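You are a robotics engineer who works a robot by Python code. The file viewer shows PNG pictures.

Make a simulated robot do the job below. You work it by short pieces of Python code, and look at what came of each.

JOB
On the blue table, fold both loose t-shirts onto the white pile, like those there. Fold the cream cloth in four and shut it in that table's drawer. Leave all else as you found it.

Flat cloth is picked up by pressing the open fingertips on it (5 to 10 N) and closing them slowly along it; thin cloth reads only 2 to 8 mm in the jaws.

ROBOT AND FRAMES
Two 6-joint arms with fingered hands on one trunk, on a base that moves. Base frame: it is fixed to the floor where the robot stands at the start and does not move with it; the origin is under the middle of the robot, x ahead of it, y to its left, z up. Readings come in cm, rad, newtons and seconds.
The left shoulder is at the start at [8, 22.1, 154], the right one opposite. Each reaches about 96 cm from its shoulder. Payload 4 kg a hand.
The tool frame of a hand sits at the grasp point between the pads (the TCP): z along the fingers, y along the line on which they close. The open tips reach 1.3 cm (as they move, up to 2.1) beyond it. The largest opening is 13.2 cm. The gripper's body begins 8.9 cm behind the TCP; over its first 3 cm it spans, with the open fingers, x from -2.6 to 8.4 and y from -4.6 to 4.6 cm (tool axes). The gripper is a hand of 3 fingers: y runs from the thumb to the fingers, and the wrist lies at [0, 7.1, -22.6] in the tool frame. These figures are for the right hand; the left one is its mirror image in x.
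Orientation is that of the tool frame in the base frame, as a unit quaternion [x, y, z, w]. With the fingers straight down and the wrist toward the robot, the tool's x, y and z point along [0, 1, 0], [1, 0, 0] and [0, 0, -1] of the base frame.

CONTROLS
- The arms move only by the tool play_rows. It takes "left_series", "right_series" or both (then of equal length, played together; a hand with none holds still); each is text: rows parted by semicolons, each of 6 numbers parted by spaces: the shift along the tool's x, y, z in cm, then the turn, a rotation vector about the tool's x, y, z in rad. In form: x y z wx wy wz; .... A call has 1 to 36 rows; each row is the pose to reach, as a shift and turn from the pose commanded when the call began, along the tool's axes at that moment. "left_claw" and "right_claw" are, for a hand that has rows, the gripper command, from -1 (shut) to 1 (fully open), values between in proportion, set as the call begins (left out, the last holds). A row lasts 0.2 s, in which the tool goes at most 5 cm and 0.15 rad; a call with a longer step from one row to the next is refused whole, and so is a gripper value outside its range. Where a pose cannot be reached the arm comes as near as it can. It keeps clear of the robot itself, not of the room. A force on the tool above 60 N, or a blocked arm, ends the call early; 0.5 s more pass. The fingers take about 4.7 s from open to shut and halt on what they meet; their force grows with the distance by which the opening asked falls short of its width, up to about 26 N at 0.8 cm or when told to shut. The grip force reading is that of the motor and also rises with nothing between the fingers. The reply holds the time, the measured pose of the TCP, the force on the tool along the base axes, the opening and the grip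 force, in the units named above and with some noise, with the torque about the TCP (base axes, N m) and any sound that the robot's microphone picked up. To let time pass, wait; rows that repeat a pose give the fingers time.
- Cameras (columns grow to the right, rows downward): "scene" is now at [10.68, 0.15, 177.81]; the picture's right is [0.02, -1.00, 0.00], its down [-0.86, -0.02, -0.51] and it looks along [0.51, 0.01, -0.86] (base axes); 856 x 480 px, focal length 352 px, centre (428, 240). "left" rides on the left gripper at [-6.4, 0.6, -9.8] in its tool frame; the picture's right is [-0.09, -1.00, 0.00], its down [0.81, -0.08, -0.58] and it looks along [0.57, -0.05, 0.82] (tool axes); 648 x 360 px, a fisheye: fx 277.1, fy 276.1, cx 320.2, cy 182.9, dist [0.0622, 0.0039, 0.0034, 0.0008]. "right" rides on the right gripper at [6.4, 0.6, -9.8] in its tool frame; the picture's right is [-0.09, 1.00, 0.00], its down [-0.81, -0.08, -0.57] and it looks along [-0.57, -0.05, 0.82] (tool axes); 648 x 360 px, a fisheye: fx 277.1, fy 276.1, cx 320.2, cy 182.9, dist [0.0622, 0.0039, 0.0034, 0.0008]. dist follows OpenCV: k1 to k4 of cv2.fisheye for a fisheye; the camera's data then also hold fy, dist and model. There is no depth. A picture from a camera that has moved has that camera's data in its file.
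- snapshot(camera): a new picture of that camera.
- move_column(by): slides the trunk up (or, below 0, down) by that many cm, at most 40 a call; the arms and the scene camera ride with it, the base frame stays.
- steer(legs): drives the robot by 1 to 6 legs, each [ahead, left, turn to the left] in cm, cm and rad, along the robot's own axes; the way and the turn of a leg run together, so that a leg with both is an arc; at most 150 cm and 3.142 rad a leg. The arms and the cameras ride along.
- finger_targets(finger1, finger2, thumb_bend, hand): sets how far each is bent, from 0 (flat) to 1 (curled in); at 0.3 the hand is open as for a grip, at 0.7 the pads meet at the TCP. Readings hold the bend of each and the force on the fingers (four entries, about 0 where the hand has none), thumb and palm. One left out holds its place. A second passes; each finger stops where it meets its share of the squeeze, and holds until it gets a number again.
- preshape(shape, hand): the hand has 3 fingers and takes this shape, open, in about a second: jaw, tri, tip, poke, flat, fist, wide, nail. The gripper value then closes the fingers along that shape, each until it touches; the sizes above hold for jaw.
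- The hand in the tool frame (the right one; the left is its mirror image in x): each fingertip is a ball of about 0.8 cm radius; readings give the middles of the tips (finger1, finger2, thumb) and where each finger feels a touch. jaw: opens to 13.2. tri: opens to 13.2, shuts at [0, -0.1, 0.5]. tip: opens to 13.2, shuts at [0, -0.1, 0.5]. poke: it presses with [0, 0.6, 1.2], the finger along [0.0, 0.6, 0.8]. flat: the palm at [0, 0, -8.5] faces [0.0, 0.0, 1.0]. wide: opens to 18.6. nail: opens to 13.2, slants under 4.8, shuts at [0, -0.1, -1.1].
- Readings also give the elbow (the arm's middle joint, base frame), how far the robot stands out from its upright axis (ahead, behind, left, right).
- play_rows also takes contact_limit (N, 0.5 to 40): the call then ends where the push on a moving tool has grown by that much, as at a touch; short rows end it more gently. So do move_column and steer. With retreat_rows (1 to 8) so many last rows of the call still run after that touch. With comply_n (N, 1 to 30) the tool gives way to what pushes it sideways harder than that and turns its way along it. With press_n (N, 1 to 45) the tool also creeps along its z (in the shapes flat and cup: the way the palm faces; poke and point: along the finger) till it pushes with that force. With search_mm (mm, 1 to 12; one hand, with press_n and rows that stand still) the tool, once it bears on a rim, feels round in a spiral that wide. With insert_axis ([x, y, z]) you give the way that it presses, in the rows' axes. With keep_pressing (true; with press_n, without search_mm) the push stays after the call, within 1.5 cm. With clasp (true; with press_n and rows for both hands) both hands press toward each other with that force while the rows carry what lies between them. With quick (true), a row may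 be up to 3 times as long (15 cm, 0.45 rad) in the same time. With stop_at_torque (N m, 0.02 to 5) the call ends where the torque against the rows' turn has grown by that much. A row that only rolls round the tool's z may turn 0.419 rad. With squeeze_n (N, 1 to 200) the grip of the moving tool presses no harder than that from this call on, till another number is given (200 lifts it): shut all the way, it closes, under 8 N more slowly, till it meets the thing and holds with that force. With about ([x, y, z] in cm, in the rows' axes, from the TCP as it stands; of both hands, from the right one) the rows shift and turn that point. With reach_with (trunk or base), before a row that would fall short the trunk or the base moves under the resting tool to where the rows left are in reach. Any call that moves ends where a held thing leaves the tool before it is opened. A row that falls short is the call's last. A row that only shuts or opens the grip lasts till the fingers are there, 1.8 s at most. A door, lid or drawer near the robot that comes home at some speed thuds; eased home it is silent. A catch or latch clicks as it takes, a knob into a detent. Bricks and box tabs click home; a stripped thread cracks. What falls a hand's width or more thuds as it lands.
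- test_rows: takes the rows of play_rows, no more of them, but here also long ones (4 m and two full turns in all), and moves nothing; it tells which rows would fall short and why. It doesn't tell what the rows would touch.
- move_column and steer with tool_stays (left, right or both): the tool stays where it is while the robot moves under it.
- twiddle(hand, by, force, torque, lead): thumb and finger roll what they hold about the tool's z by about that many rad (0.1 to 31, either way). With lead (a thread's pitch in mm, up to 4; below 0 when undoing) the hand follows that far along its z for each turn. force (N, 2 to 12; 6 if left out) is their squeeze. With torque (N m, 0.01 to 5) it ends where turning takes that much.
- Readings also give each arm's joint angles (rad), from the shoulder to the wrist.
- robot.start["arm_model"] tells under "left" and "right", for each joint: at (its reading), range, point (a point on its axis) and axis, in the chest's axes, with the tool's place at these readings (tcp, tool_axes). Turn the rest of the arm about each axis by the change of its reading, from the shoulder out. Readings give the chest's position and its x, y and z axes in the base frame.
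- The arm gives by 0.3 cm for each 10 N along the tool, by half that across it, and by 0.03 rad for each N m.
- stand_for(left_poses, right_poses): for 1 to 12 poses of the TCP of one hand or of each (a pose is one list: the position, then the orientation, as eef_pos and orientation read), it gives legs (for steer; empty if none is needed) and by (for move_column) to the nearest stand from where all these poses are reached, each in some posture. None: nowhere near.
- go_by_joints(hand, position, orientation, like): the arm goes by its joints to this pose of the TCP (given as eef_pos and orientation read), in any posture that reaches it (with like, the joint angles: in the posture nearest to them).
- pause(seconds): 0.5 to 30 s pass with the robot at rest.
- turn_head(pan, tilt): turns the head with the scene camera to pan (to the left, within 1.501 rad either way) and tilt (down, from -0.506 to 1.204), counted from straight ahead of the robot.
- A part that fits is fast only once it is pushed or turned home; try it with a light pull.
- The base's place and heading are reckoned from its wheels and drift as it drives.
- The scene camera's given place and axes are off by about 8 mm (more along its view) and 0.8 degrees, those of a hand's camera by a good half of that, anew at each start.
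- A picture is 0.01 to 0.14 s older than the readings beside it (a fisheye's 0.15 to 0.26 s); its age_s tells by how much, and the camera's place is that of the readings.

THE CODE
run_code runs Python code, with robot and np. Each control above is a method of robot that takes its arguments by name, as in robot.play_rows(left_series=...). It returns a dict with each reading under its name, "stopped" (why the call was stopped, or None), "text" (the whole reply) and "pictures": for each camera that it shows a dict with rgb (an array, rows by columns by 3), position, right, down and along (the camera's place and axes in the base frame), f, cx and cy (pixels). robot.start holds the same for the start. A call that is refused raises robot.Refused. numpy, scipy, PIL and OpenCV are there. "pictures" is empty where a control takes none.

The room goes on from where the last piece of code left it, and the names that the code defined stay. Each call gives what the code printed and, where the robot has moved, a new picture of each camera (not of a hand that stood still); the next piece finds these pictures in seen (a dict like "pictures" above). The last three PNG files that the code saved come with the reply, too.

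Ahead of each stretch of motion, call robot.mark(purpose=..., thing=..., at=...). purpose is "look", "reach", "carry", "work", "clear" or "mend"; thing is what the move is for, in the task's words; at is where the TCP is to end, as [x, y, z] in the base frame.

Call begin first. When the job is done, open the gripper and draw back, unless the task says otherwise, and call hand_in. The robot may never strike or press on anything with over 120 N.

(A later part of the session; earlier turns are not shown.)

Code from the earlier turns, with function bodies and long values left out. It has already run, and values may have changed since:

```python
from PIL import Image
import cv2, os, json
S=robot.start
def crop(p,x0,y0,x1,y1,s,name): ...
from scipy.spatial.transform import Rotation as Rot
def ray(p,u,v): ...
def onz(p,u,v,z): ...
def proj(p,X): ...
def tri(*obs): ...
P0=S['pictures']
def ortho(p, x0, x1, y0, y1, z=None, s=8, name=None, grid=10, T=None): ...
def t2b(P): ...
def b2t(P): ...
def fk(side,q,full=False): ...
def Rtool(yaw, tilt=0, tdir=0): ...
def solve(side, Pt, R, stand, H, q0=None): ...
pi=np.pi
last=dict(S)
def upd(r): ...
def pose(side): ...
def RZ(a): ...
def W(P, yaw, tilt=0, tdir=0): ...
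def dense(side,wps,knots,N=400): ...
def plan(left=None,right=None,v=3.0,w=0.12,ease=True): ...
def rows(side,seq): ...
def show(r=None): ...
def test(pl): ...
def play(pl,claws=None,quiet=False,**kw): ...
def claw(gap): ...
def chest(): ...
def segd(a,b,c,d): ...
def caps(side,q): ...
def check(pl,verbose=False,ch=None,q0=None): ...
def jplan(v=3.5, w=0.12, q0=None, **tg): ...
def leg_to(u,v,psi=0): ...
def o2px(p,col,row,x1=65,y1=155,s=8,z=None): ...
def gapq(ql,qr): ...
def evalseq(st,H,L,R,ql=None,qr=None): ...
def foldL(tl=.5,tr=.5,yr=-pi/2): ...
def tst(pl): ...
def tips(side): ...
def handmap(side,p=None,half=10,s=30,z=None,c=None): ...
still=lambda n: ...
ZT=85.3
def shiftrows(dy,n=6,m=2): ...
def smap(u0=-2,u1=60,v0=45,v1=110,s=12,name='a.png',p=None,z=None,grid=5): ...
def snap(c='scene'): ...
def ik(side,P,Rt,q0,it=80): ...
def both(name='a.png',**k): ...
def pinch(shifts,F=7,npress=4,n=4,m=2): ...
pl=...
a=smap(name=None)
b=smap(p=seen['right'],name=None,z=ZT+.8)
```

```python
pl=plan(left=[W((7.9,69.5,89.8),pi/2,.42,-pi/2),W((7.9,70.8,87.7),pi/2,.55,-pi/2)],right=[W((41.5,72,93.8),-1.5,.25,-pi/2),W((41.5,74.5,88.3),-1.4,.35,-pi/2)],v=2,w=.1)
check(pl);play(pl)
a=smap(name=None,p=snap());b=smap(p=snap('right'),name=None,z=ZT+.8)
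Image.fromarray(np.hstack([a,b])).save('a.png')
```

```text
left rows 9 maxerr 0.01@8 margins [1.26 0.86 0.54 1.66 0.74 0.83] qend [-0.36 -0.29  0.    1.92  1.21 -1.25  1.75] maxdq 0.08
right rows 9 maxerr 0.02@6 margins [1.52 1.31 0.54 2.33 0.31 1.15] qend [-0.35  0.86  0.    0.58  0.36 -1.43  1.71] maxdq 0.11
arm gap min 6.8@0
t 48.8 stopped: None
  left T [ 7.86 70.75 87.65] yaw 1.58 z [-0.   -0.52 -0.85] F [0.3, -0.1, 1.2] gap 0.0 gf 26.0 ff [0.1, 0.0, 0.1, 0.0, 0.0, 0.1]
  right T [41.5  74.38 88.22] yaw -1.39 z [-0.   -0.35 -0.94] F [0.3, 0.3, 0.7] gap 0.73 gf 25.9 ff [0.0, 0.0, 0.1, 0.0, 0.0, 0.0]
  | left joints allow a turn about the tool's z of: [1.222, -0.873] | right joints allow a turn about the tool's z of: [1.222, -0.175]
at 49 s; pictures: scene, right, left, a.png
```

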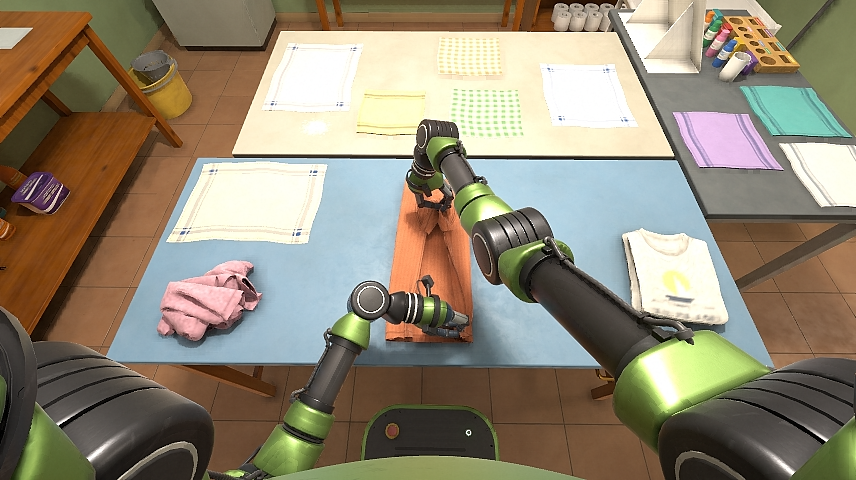

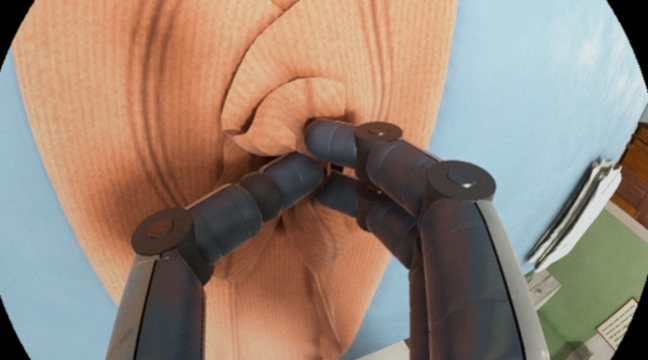

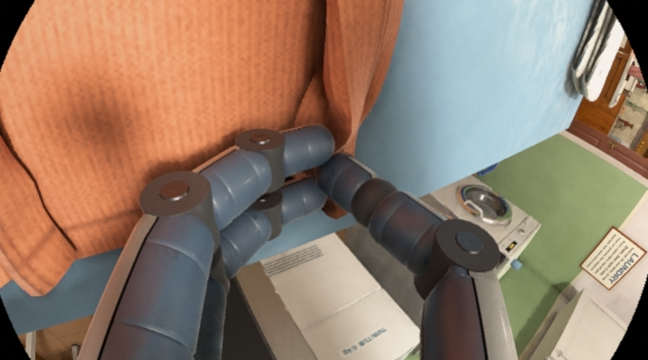

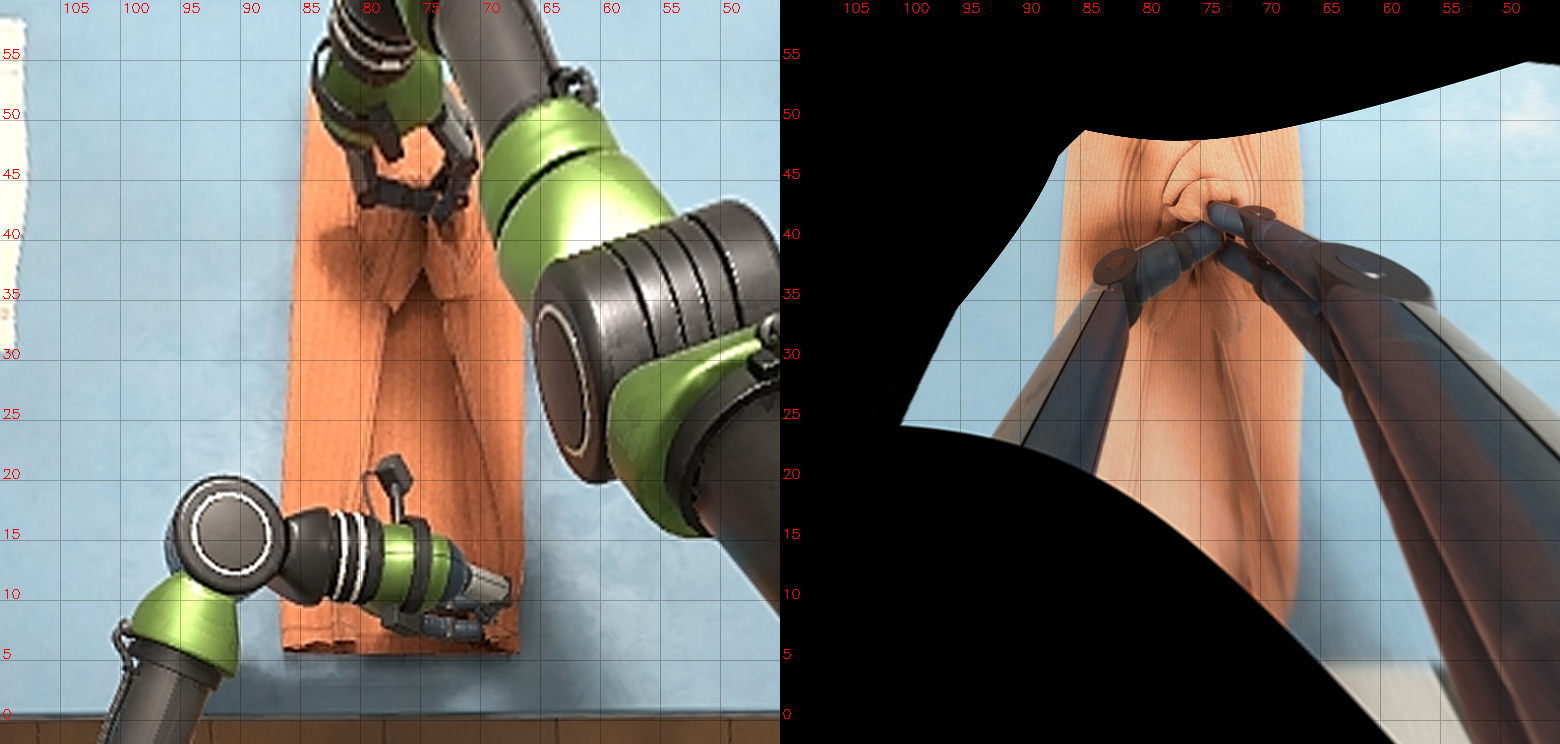

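```python
robot.mark(purpose='clear',thing='orange t-shirt',at=list(t2b([40,62,99])))
r=upd(robot.play_rows(left_series=still(1),right_series=still(1),left_claw=claw(3.2),right_claw=claw(3.2)))
pl=plan(left=[W((8.5,74,90.5),pi/2,.4,-pi/2),W((18,86,98),1.8,.15,0),W((32,92,99),2.1,.1,0)],right=[W((41,76,92),-1.5,.2,-pi/2),W((39,68,98),-1.8,.05,0),W((34,60,99),-2.1,.1,0)],v=3.2,w=.11)
q=check(pl)
if tst(pl): play(pl)
smap(p=snap())
for H in (142,139,136):
  for yw0,yw1,tl in((2.7,2.4,.4),(2.8,2.5,.3),(2.6,2.6,.5)):
    L=[((50.5,82.5,ZT+1.3),Rtool(yw0)),((42,82.7,100),Rtool(yw0,.1,0)),((29,83,104),Rtool(yw0,.2,0)),((16,83.5,98),Rtool(yw1,tl,0)),((9,84,88.5),Rtool(yw1,tl,0))]
    R=[((50.5,68.5,ZT+1.3),Rtool(-yw0)),((42,68.7,100),Rtool(-yw0,.1,0)),((29,69,104),Rtool(-yw0,.2,0)),((16,69.5,98),Rtool(-yw1,tl,0)),((9,70,88.5),Rtool(-yw1,tl,0))]
    print(H,yw0,yw1,tl,[(float(a[0][0]),float(a[1]),float(a[2])) for a in evalseq((-25.3,76.3,0),H,L,R,q['left'],q['right'])])
```

```text
left rows 14 maxerr 0.01@13 margins [1.51 0.86 0.31 1.71 0.33 0.75] qend [-0.    0.24  0.    1.88  0.59 -1.61  2.25] maxdq 0.10
right rows 14 maxerr 0.02@12 margins [1.53 1.35 0.65 2.22 0.39 0.77] qend [ 0.    0.29  0.    1.8   0.59 -1.59  2.23] maxdq 0.19
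arm gap min 11.3@2
['every row is in reach']
t 54.2 stopped: None
  left T [32.04 91.93 98.95] yaw 2.10 z [ 0.1 -0.  -1. ] F [-0.2, -0.5, 0.2] gap 3.15 gf 0.1 ff [0.0, 0.1, 0.1, 0.1, 0.0, 0.0]
  right T [34.04 59.99 98.99] yaw -2.10 z [ 0.1   0.   -0.99] F [0.0, -0.6, -1.1] gap 3.19 gf 0.1 ff [0.0, 0.0, 0.0, 0.0, 0.0, 0.0]
  | left joints allow a turn about the tool's z of: [0.698, -0.698] | right joints allow a turn about the tool's z of: [0.698, -0.698]
142 2.7 2.4 0.4 [(5.0, 0.0, 0.0), (5.0, 0.0, 0.0), (5.0, 0.1, 0.0), (5.0, 0.0, 0.0), (5.2, 0.1, 2.1)]
142 2.8 2.5 0.3 [(5.0, 0.0, 0.0), (5.2, 1.0, 0.5), (5.5, 2.4, 2.1), (5.0, 0.0, 0.0), (5.5, 1.9, 3.7)]
142 2.6 2.6 0.5 [(5.0, 0.0, 0.0), (5.0, 0.0, 0.0), (5.0, 0.0, 0.0), (5.6, 2.7, 3.1), (4.2, 14.3, 15.7)]
139 2.7 2.4 0.4 [(5.0, 0.0, 0.0), (5.0, 0.0, 0.0), (5.0, 0.2, 0.0), (5.0, 0.0, 0.0), (5.2, 0.0, 1.6)]
139 2.8 2.5 0.3 [(5.0, 0.0, 0.0), (5.2, 1.0, 0.6), (5.5, 2.3, 2.0), (5.0, 0.0, 0.0), (5.5, 1.6, 3.2)]
139 2.6 2.6 0.5 [(5.0, 0.0, 0.0), (5.0, 0.0, 0.0), (5.0, 0.0, 0.0), (5.5, 2.0, 2.4), (4.9, 12.5, 13.8)]
136 2.7 2.4 0.4 [(5.0, 0.0, 0.0), (5.0, 0.0, 0.0), (5.0, 0.2, 0.0), (5.0, 0.0, 0.0), (5.1, 0.0, 1.0)]
136 2.8 2.5 0.3 [(5.0, 0.0, 0.0), (5.2, 1.1, 0.7), (5.4, 2.2, 1.9), (5.0, 0.0, 0.0), (5.4, 1.3, 2.8)]
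136 2.6 2.6 0.5 [(5.0, 0.0, 0.0), (5.0, 0.0, 0.0), (5.0, 0.0, 0.0), (5.3, 1.4, 1.7), (5.4, 10.9, 12.1)]
at 54 s; pictures: scene, right, left, a.png
```

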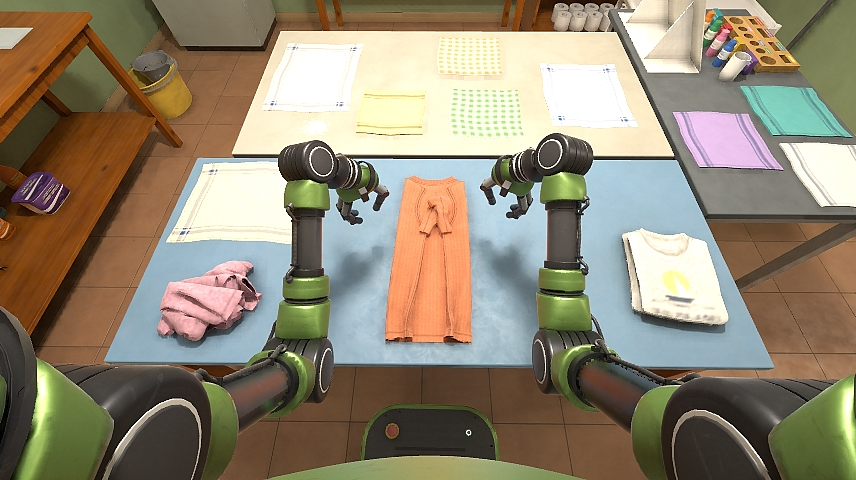

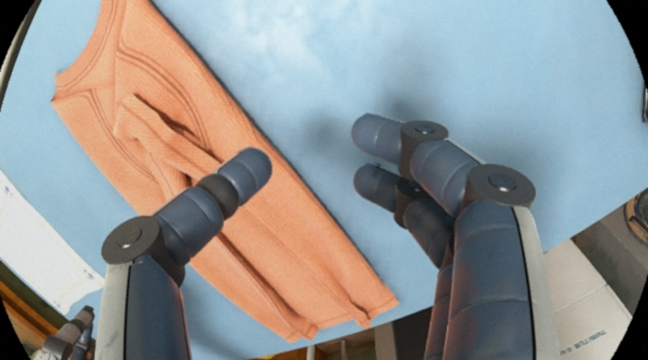

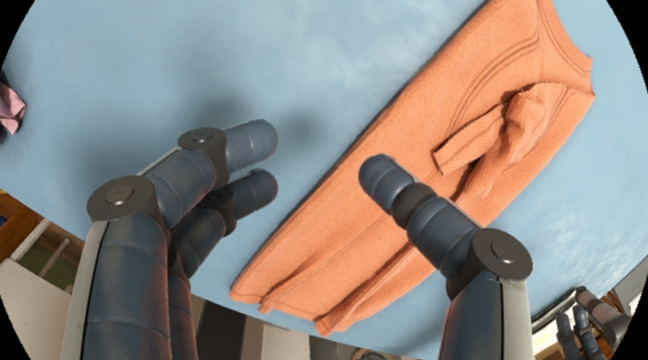

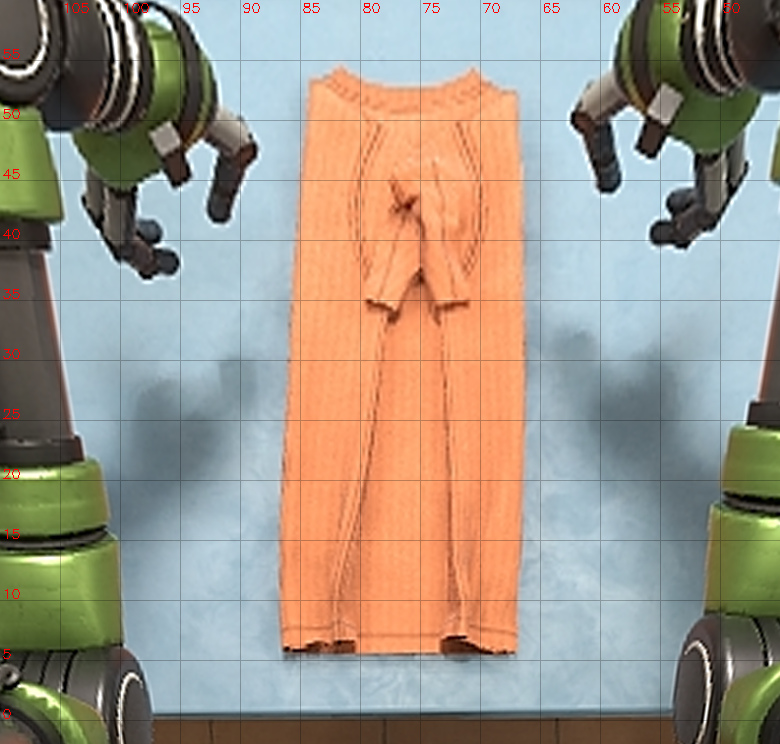

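```python
robot.mark(purpose='reach',thing='orange t-shirt',at=list(t2b([8.6,84,ZT+5])))
pl=plan(left=[W((18,87,96),2.35,.05,0),W((8.6,84,ZT+5),2.52)],right=[W((19,66,96),-2.35,.05,0),W((8.6,70,ZT+5),-2.52)],v=3.2,w=.11)
check(pl)
if tst(pl): play(pl,claws=dict(left=claw(3.6),right=claw(3.6)));both(z=ZT+.7)
```

```text
left rows 12 maxerr 0.02@0 margins [1.41 0.76 0.28 2.29 0.4  0.02] qend [-0.46 -0.39  0.    2.28  0.11 -1.19  2.98] maxdq 0.08
right rows 12 maxerr 0.70@11 margins [1.35 0.78 0.3  2.28 0.41 0.  ] qend [-0.52 -0.37  0.    2.26  0.07 -1.2   3.  ] maxdq 0.10
arm gap min 5.1@11
['right hand would fall short: row 12 (row 12: joint 6 at its end (1 is at the shoulder); short by 0.5 cm and 0.017 rad; the last pose is in reach with the trunk moved by 10.0 cm; with reach_with the robot looks for a place from which the rows are in reach)']
at 54 s; pictures: scene
```

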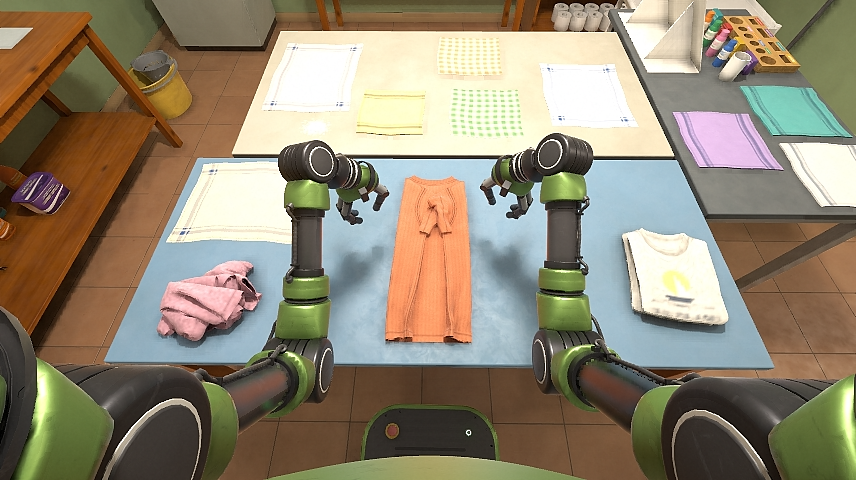

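```python
pl=plan(left=[W((18,87,96),2.3,.05,0),W((8.6,84,ZT+5),2.48)],right=[W((19,66,96),-2.3,.05,0),W((8.6,70,ZT+5),-2.45)],v=3.2,w=.11)
check(pl)
if tst(pl): play(pl,claws=dict(left=claw(3.6),right=claw(3.6)));both(z=ZT+.7)
```

```text
left rows 12 maxerr 0.02@0 margins [1.42 0.76 0.28 2.29 0.4  0.07] qend [-0.45 -0.39  0.    2.28  0.14 -1.2   2.93] maxdq 0.08
right rows 12 maxerr 0.01@9 margins [1.37 0.79 0.3  2.28 0.41 0.06] qend [-0.5  -0.37  0.    2.26  0.13 -1.21  2.94] maxdq 0.09
arm gap min 5.0@11
['every row is in reach']
t 57.1 stopped: None
  left T [ 8.56 84.   90.22] yaw 2.48 z [ 0.01  0.   -1.  ] F [0.0, -0.1, 0.5] gap 3.52 gf 0.1 ff [0.1, 0.1, 0.1, 0.0, 0.1, 0.1]
  right T [ 8.55 70.07 90.3 ] yaw -2.45 z [ 0.  0. -1.] F [0.9, -0.2, -0.5] gap 3.54 gf 0.1 ff [0.0, 0.0, 0.0, 0.1, 0.0, 0.1]
  | left joints allow a turn about the tool's z of: [1.396, 0.0] | right joints allow a turn about the tool's z of: [0.0, -1.396]
at 57 s; pictures: scene, right, left, a.png
```

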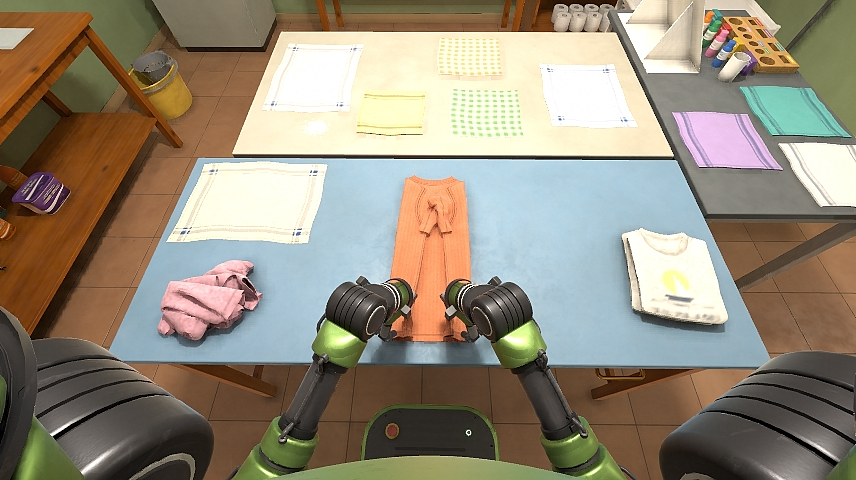

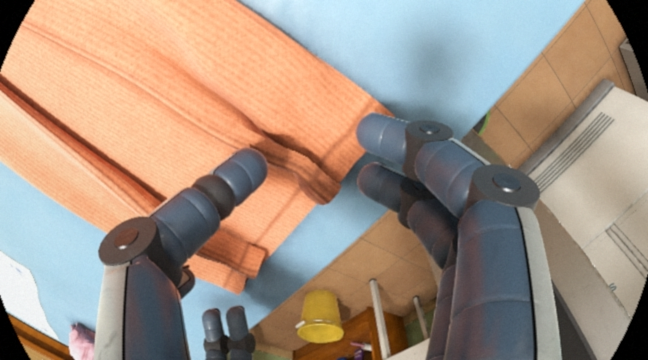

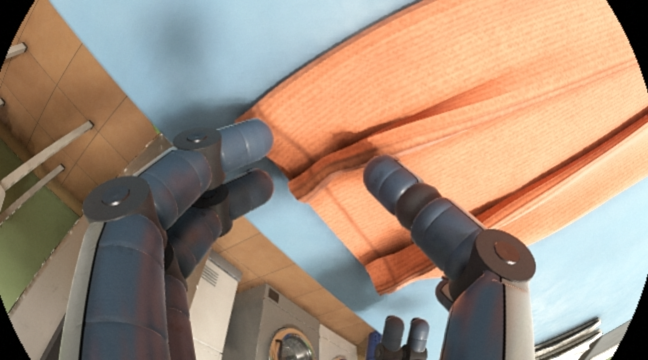

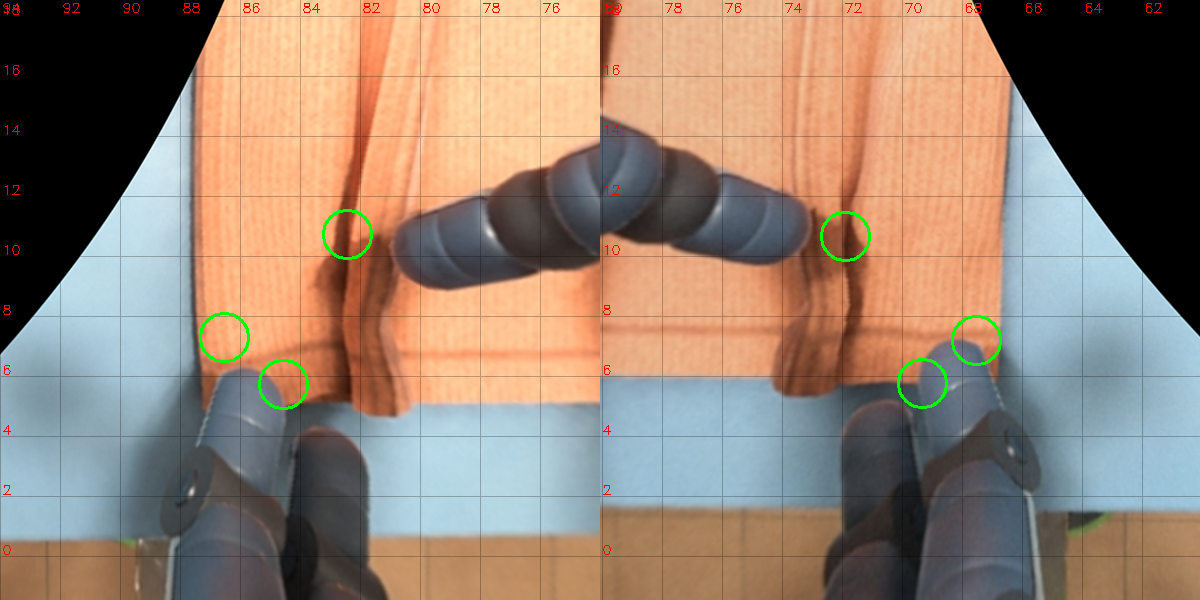

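```python
def tipoverlay(side,p,rd,box,s=5):
    P=np.array(rd[side+'_eef_pos']);R=Rot.from_quat(rd[side+'_orientation']).as_matrix()
    x0,y0,x1,y1=box
    im=np.array(Image.fromarray(p['rgb']).crop(box).resize(((x1-x0)*s,(y1-y0)*s),Image.BICUBIC))
    for t in rd[side+'_fingertips']:
        X=P+R@np.array(t);d=X-p['position'];d/=np.linalg.norm(d);a=np.cross(d,[0,0,1.]);a/=np.linalg.norm(a);b=np.cross(d,a)
        uv=proj(p,[X+.8*(np.cos(k)*a+np.sin(k)*b) for k in np.linspace(0,2*pi,40)])
        cv2.polylines(im,[np.round((uv+.5-[x0,y0])*s).astype(np.int32)],True,(0,255,0),1)
    return im
A=tipoverlay('left',seen['left'],last,(110,90,520,230),3);B=tipoverlay('right',seen['right'],last,(110,90,520,230),3)
C=tipoverlay('left',P0['left'],S,(110,90,520,230),3);D=tipoverlay('right',P0['right'],S,(110,90,520,230),3)
Image.fromarray(np.vstack([A,C])).save('a.png');Image.fromarray(np.vstack([B,D])).save('b.png')
```

```text
at 57 s; pictures: a.png, b.png
```

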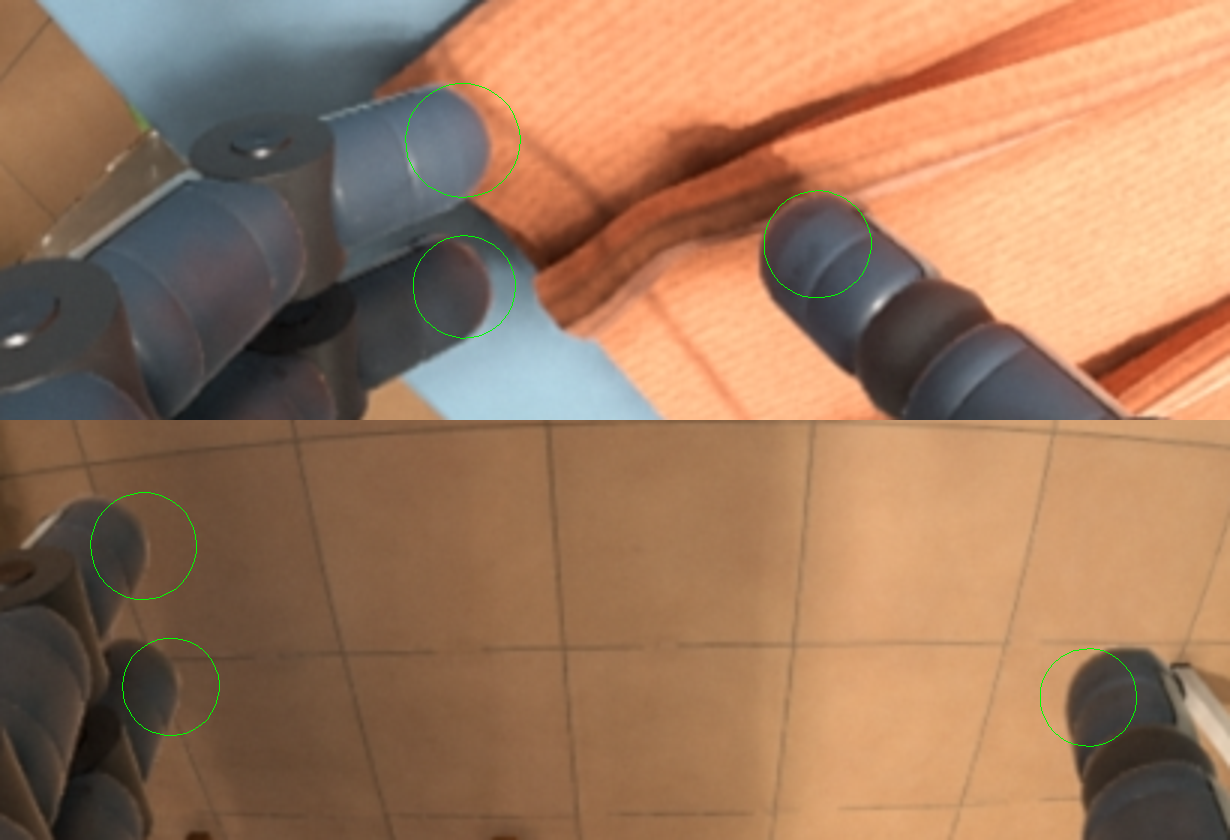

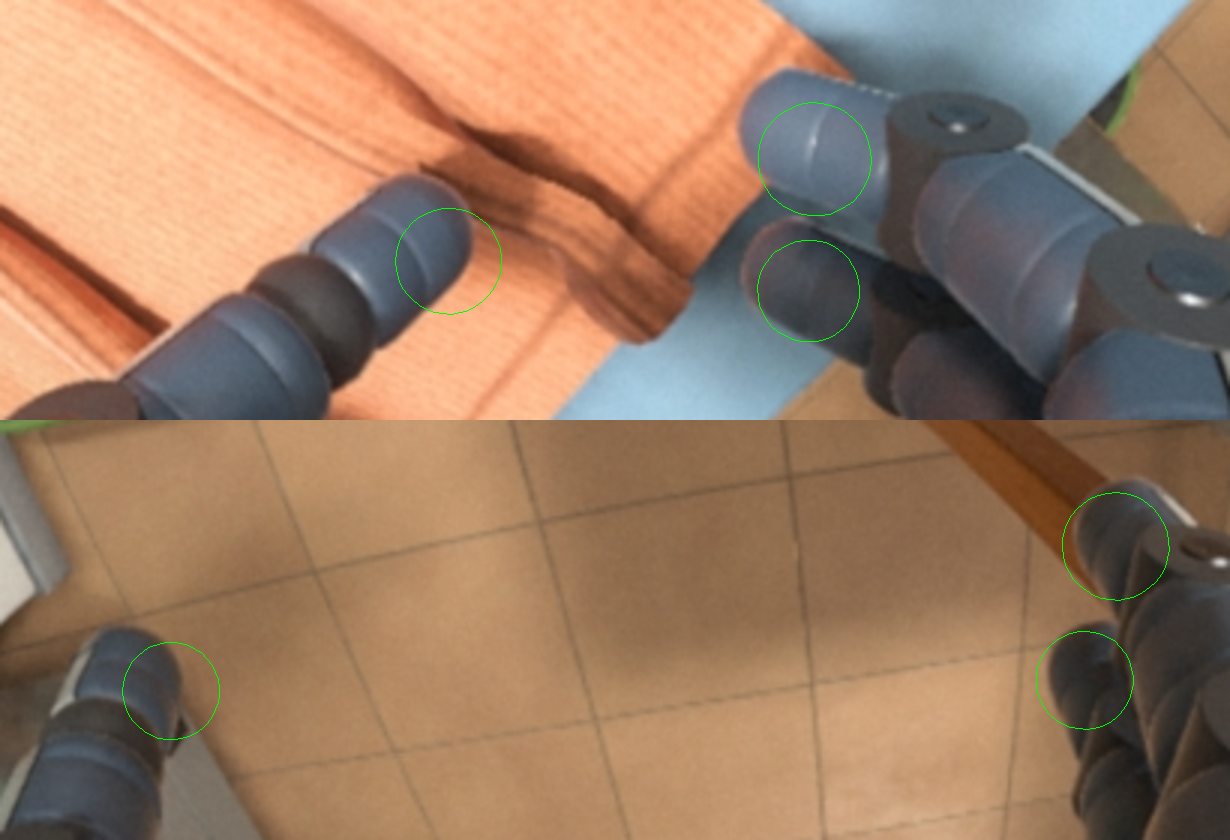

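```python
CAL=dict(left=(.2,-.04,.4),right=(.28,.33,.3),scene=(0,0,0))
def cal(p,c):
    q=dict(p);d=CAL[c];q['position']=np.array(p['position'])+d[0]*np.array(p['right'])+d[1]*np.array(p['down'])+d[2]*np.array(p['along']);return q
def snap(c='scene'): return cal(robot.snapshot(camera=c)['pictures'][c],c)
both(z=ZT+.5)
```

```text
at 57 s; pictures: a.png
```

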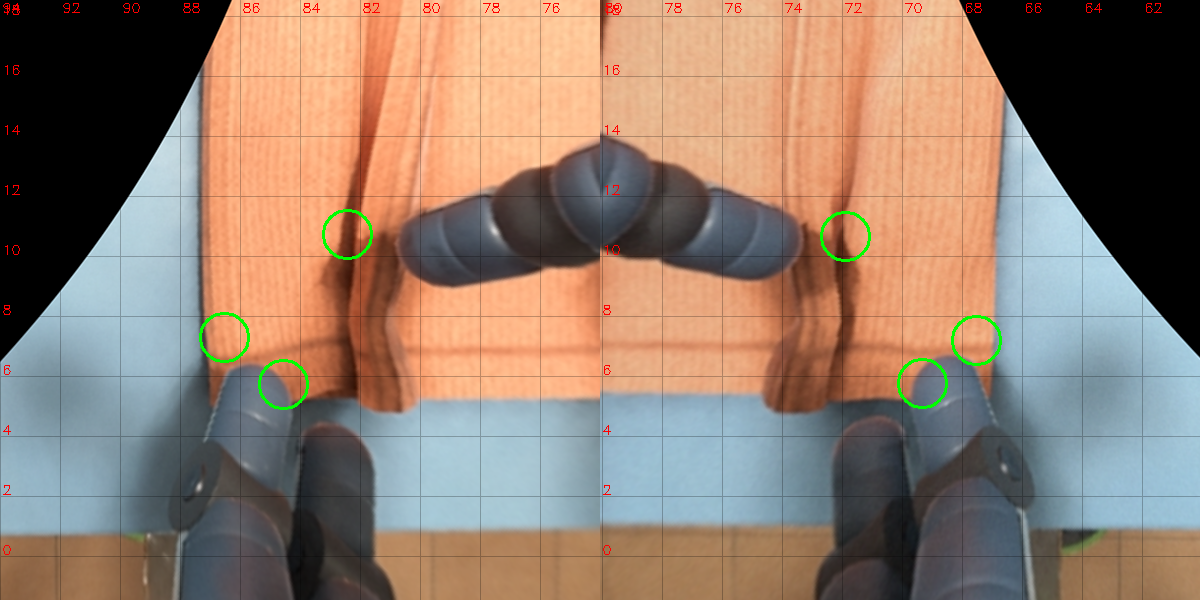

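```python
play(plan(left=[W((8.5,84.1,ZT+1.9),2.48)],right=[W((8.5,70.1,ZT+1.9),-2.45)],v=1.3,w=.08),quiet=True)
pinch(dict(left=-1.4,right=-1.4),npress=5,m=3)
robot.mark(purpose='work',thing='orange t-shirt',at=list(t2b([47.5,82.5,89.5])))
pl=plan(left=[W((12,83.4,92.5),2.5),W((19,83.3,99),2.55),W((28,83,102),2.62)],right=[W((12,70.7,92.5),-2.47),W((19,70.5,99),-2.55),W((28,70.2,102),-2.62)],v=2.2,w=.1)
check(pl);play(pl);
```

```text
pressed [('left', np.float64(86.86), [0.1, 0.5, 4.6]), ('right', np.float64(86.77), [0.4, -0.6, 6.0])]
t 63.6 stopped: None
  left T [ 9.64 83.23 86.88] yaw 2.48 z [ 0. -0. -1.] F [-1.5, 0.2, 8.4] gap 0.0 gf 0.1 ff [0.0, 0.1, 0.1, 0.1, 0.0, 0.0]
  right T [ 9.63 71.01 86.78] yaw -2.45 z [ 0.01  0.   -1.  ] F [0.5, -0.5, 6.7] gap 0.0 gf 26.6 ff [0.0, 0.1, 0.0, 0.1, 0.1, 0.0]
  | left_mean force: [-0.15, -0.09, 7.41] | right_mean force: [-0.11, -1.02, 8.05] | left joints allow a turn about the tool's z of: [1.571, 0.0] | right joints allow a turn about the tool's z of: [0.0, -1.571]
left rows 14 maxerr 0.01@13 margins [1.42 0.8  0.3  2.7  0.45 0.04] qend [-0.28  0.23  0.    2.01  0.15 -1.55  2.96] maxdq 0.06
right rows 14 maxerr 0.01@13 margins [1.36 0.82 0.32 2.72 0.45 0.03] qend [-0.31  0.24  0.    1.99  0.14 -1.55  2.97] maxdq 0.07
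arm gap min 3.3@0
t 67.9 stopped: None
  left T [ 28.16  82.99 101.61] yaw 2.62 z [-0. -0. -1.] F [-0.5, -0.3, -0.3] gap 0.0 gf 25.8 ff [0.0, 0.1, 0.0, 0.0, 0.0, 0.0]
  right T [ 28.11  70.2  101.57] yaw -2.62 z [-0.  0. -1.] F [0.1, 0.3, -0.5] gap 0.0 gf 26.1 ff [0.0, 0.0, 0.1, 0.0, 0.1, 0.1]
  | left joints allow a turn about the tool's z of: [1.222, 0.0] | right joints allow a turn about the tool's z of: [0.0, -1.222]
at 68 s; pictures: scene, right, left
```

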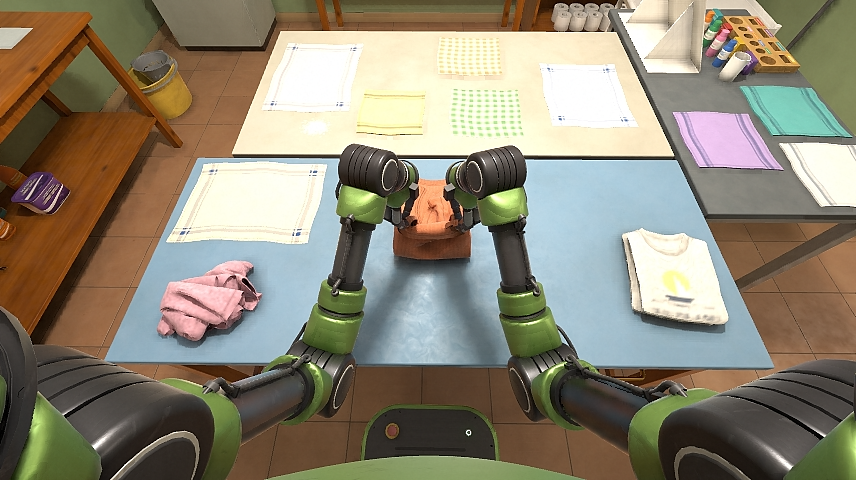

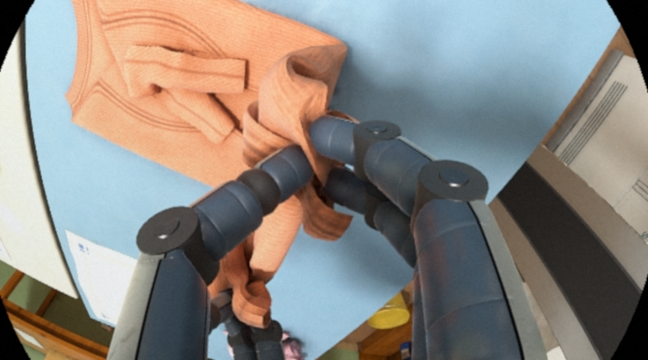

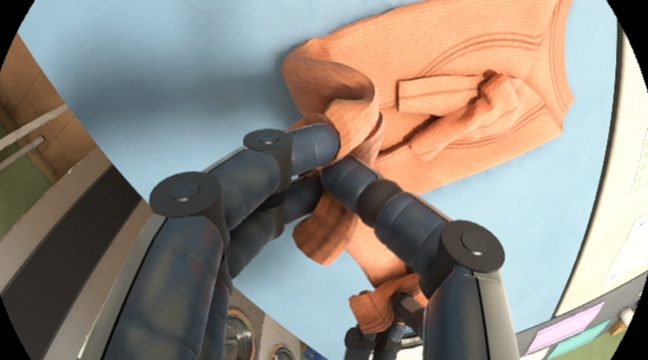

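```python
pl=plan(left=[W((37,82.9,100),2.68),W((44,82.8,95),2.72),W((47.3,82.7,89.3),2.75)],right=[W((37,69.8,100),-2.68),W((44,69.5,95),-2.72),W((47.3,69.3,89.3),-2.75)],v=2.2,w=.1)
check(pl);play(pl)
def tmap(name='a.png',u0=15,u1=62,v0=55,v1=100,s=11,z=None):
    Image.fromarray(np.hstack([ortho(snap(c),u0,u1,v0,v1,s=s,T=t2b,z=ZT+1 if z is None else z,grid=5) for c in('scene','left','right')])).save(name)
tmap()
```

```text
left rows 14 maxerr 0.00@11 margins [1.59 1.4  0.59 2.71 0.47 0.05] qend [-0.21  0.64  0.    0.98  0.14 -0.93  2.93] maxdq 0.10
right rows 14 maxerr 0.00@11 margins [1.57 1.4  0.6  2.72 0.48 0.03] qend [-0.21  0.64  0.    0.97  0.15 -0.93  2.91] maxdq 0.10
arm gap min 3.8@0
t 71.6 stopped: None
  left T [47.23 82.78 89.31] yaw 2.75 z [-0.01  0.   -1.  ] F [0.3, -0.7, 1.1] gap 0.0 gf 25.8 ff [0.0, 0.0, 0.1, 0.0, 0.0, 0.0]
  right T [47.3  69.36 89.27] yaw -2.74 z [-0. -0. -1.] F [-0.7, -0.3, -0.4] gap 0.0 gf 25.6 ff [0.0, 0.0, 0.0, 0.0, 0.0, 0.0]
  | left joints allow a turn about the tool's z of: [1.222, 0.0] | right joints allow a turn about the tool's z of: [0.0, -1.047]
at 72 s; pictures: scene, right, left, a.png
```

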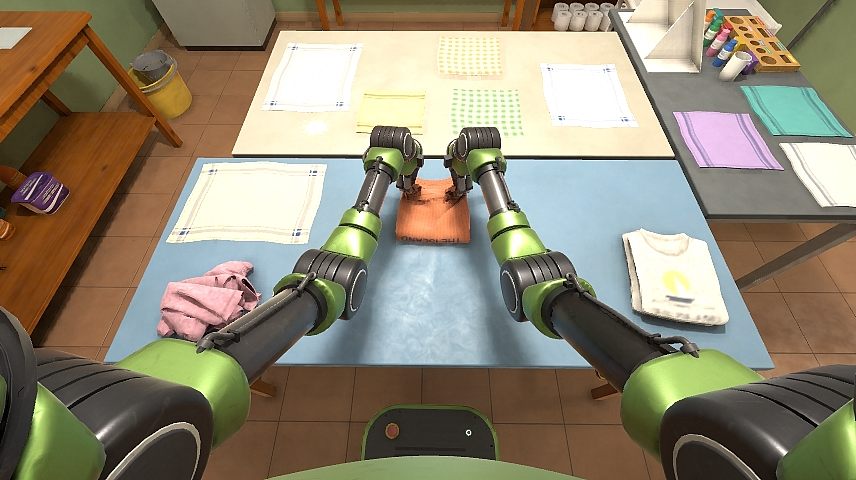

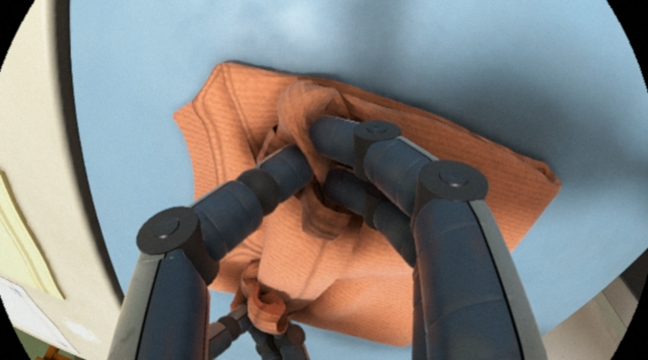

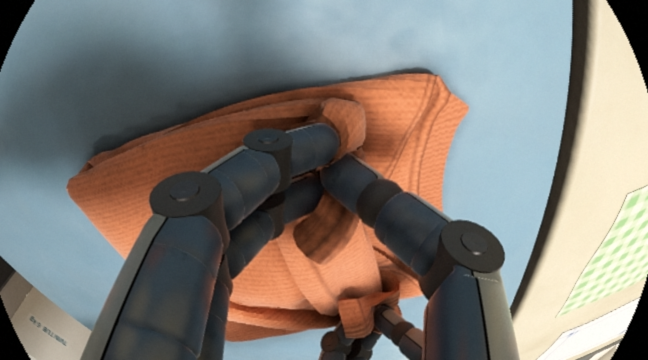

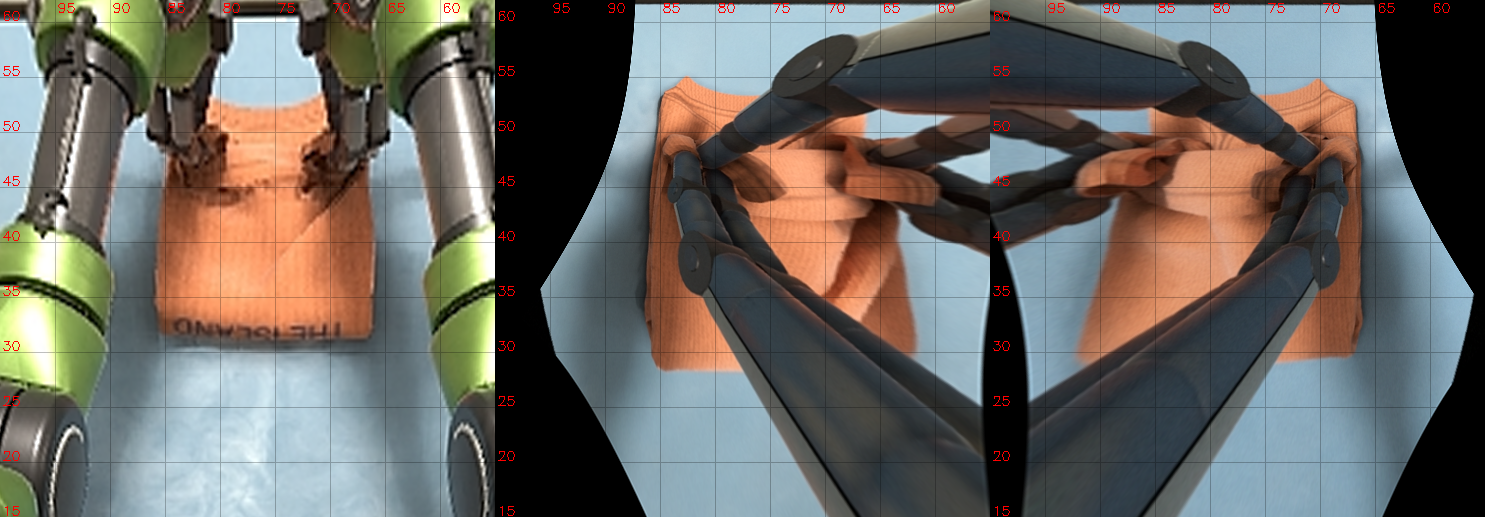

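```python
robot.mark(purpose='clear',thing='orange t-shirt',at=list(t2b([52,83,92])))
r=upd(robot.play_rows(left_series=still(1),right_series=still(1),left_claw=claw(4.5),right_claw=claw(4.5)));show(r)
tmap(u0=25,u1=60,v0=60,v1=92,s=16,z=ZT+2)
```

```text
t 72.7 stopped: None
  left T [47.22 82.78 89.29] yaw 2.75 z [-0.01  0.   -1.  ] F [0.1, -0.5, 0.6] gap 4.69 gf 0.0 ff [0.1, 0.0, 0.0, 0.1, 0.0, 0.1]
  right T [47.29 69.36 89.25] yaw -2.74 z [-0. -0. -1.] F [-0.7, -0.6, -0.5] gap 4.64 gf 0.0 ff [0.0, 0.1, 0.0, 0.0, 0.0, 0.0]
  | left_mean force: [0.22, -0.6, 0.88] | right_mean force: [-0.32, -0.4, -0.52] | left joints allow a turn about the tool's z of: [1.222, 0.0] | right joints allow a turn about the tool's z of: [0.0, -1.047]
at 73 s; pictures: scene, right, left, a.png
```

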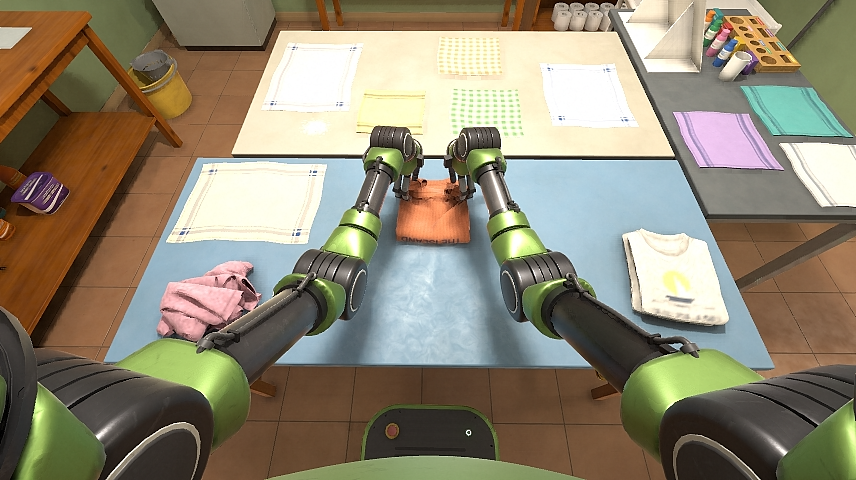

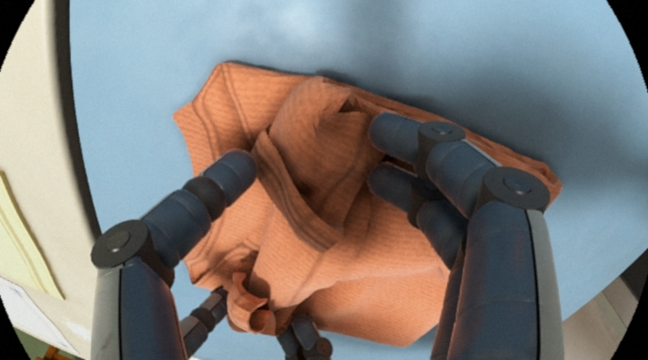

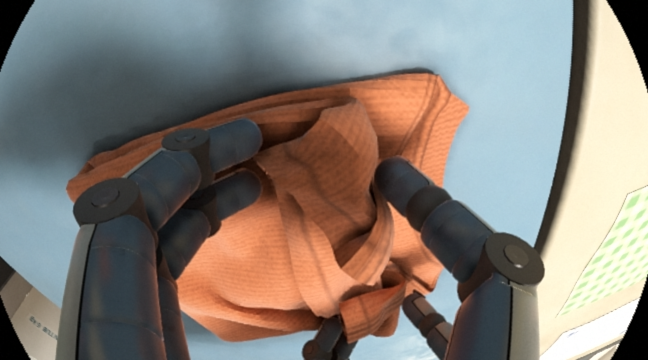

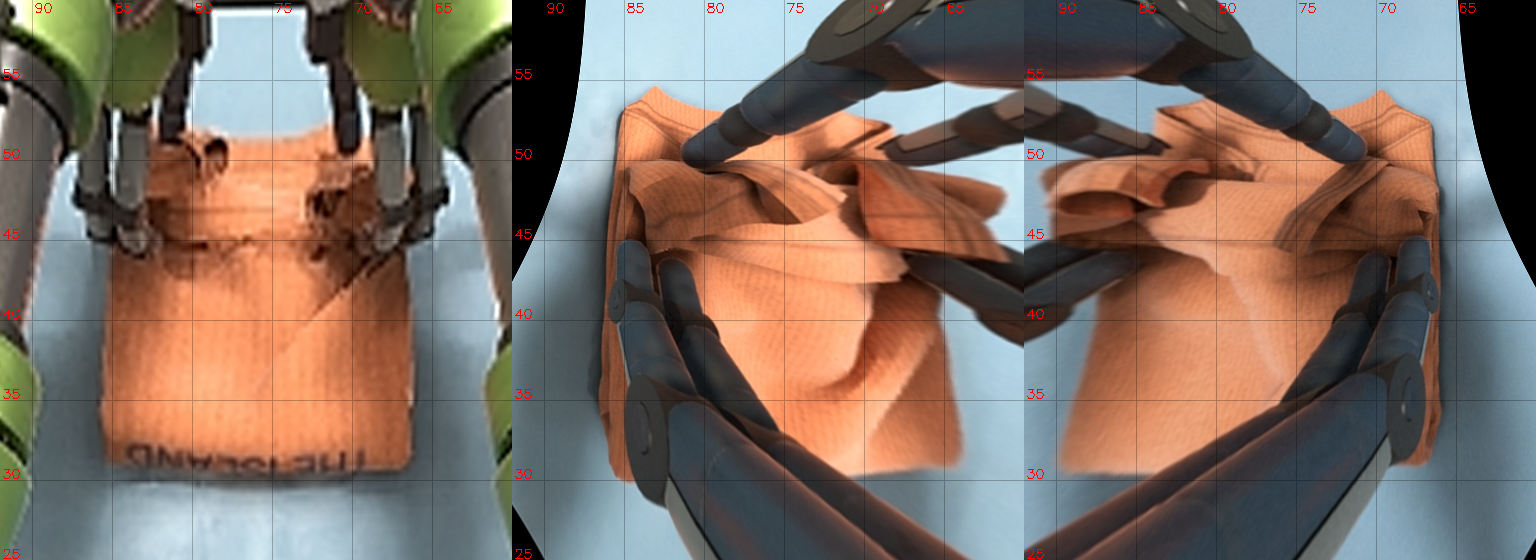

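```python
pl=plan(left=[W((51,82.3,89.4),2.75,.15,0),W((55.5,82.6,89.5),2.75,.3,0),W((57,86,96),2.6,.3,0)],right=[W((51,69.8,89.4),-2.75,.15,0),W((55.5,69.5,89.5),-2.75,.3,0),W((57,66,96),-2.6,.3,0)],v=1.5,w=.1)
check(pl)
if tst(pl): play(pl);tmap(u0=25,u1=62,v0=60,v1=92,s=16,z=ZT+1.5)
```

```text
left rows 13 maxerr 0.02@10 margins [1.65 1.42 0.69 2.52 1.1  0.08] qend [-0.13  0.74  0.    0.91  0.34 -0.73  2.54] maxdq 0.10
right rows 13 maxerr 0.02@10 margins [1.65 1.39 0.66 2.51 1.11 0.1 ] qend [-0.14  0.75  0.    0.89  0.35 -0.73  2.52] maxdq 0.10
arm gap min 3.5@3
['every row is in reach']
t 77.0 stopped: None
  left T [57.01 86.04 96.05] yaw 2.58 z [ 0.3   0.   -0.95] F [-0.6, -1.1, -0.3] gap 4.62 gf 0.1 ff [0.1, 0.0, 0.0, 0.0, 0.1, 0.0]
  right T [56.97 65.93 96.05] yaw -2.58 z [ 0.29 -0.   -0.96] F [-0.5, -1.4, -1.2] gap 4.58 gf 0.0 ff [0.0, 0.0, 0.1, 0.0, 0.0, 0.0]
  | left joints allow a turn about the tool's z of: [1.047, -0.175] | right joints allow a turn about the tool's z of: [0.175, -0.873]
at 77 s; pictures: scene, right, left, a.png
```

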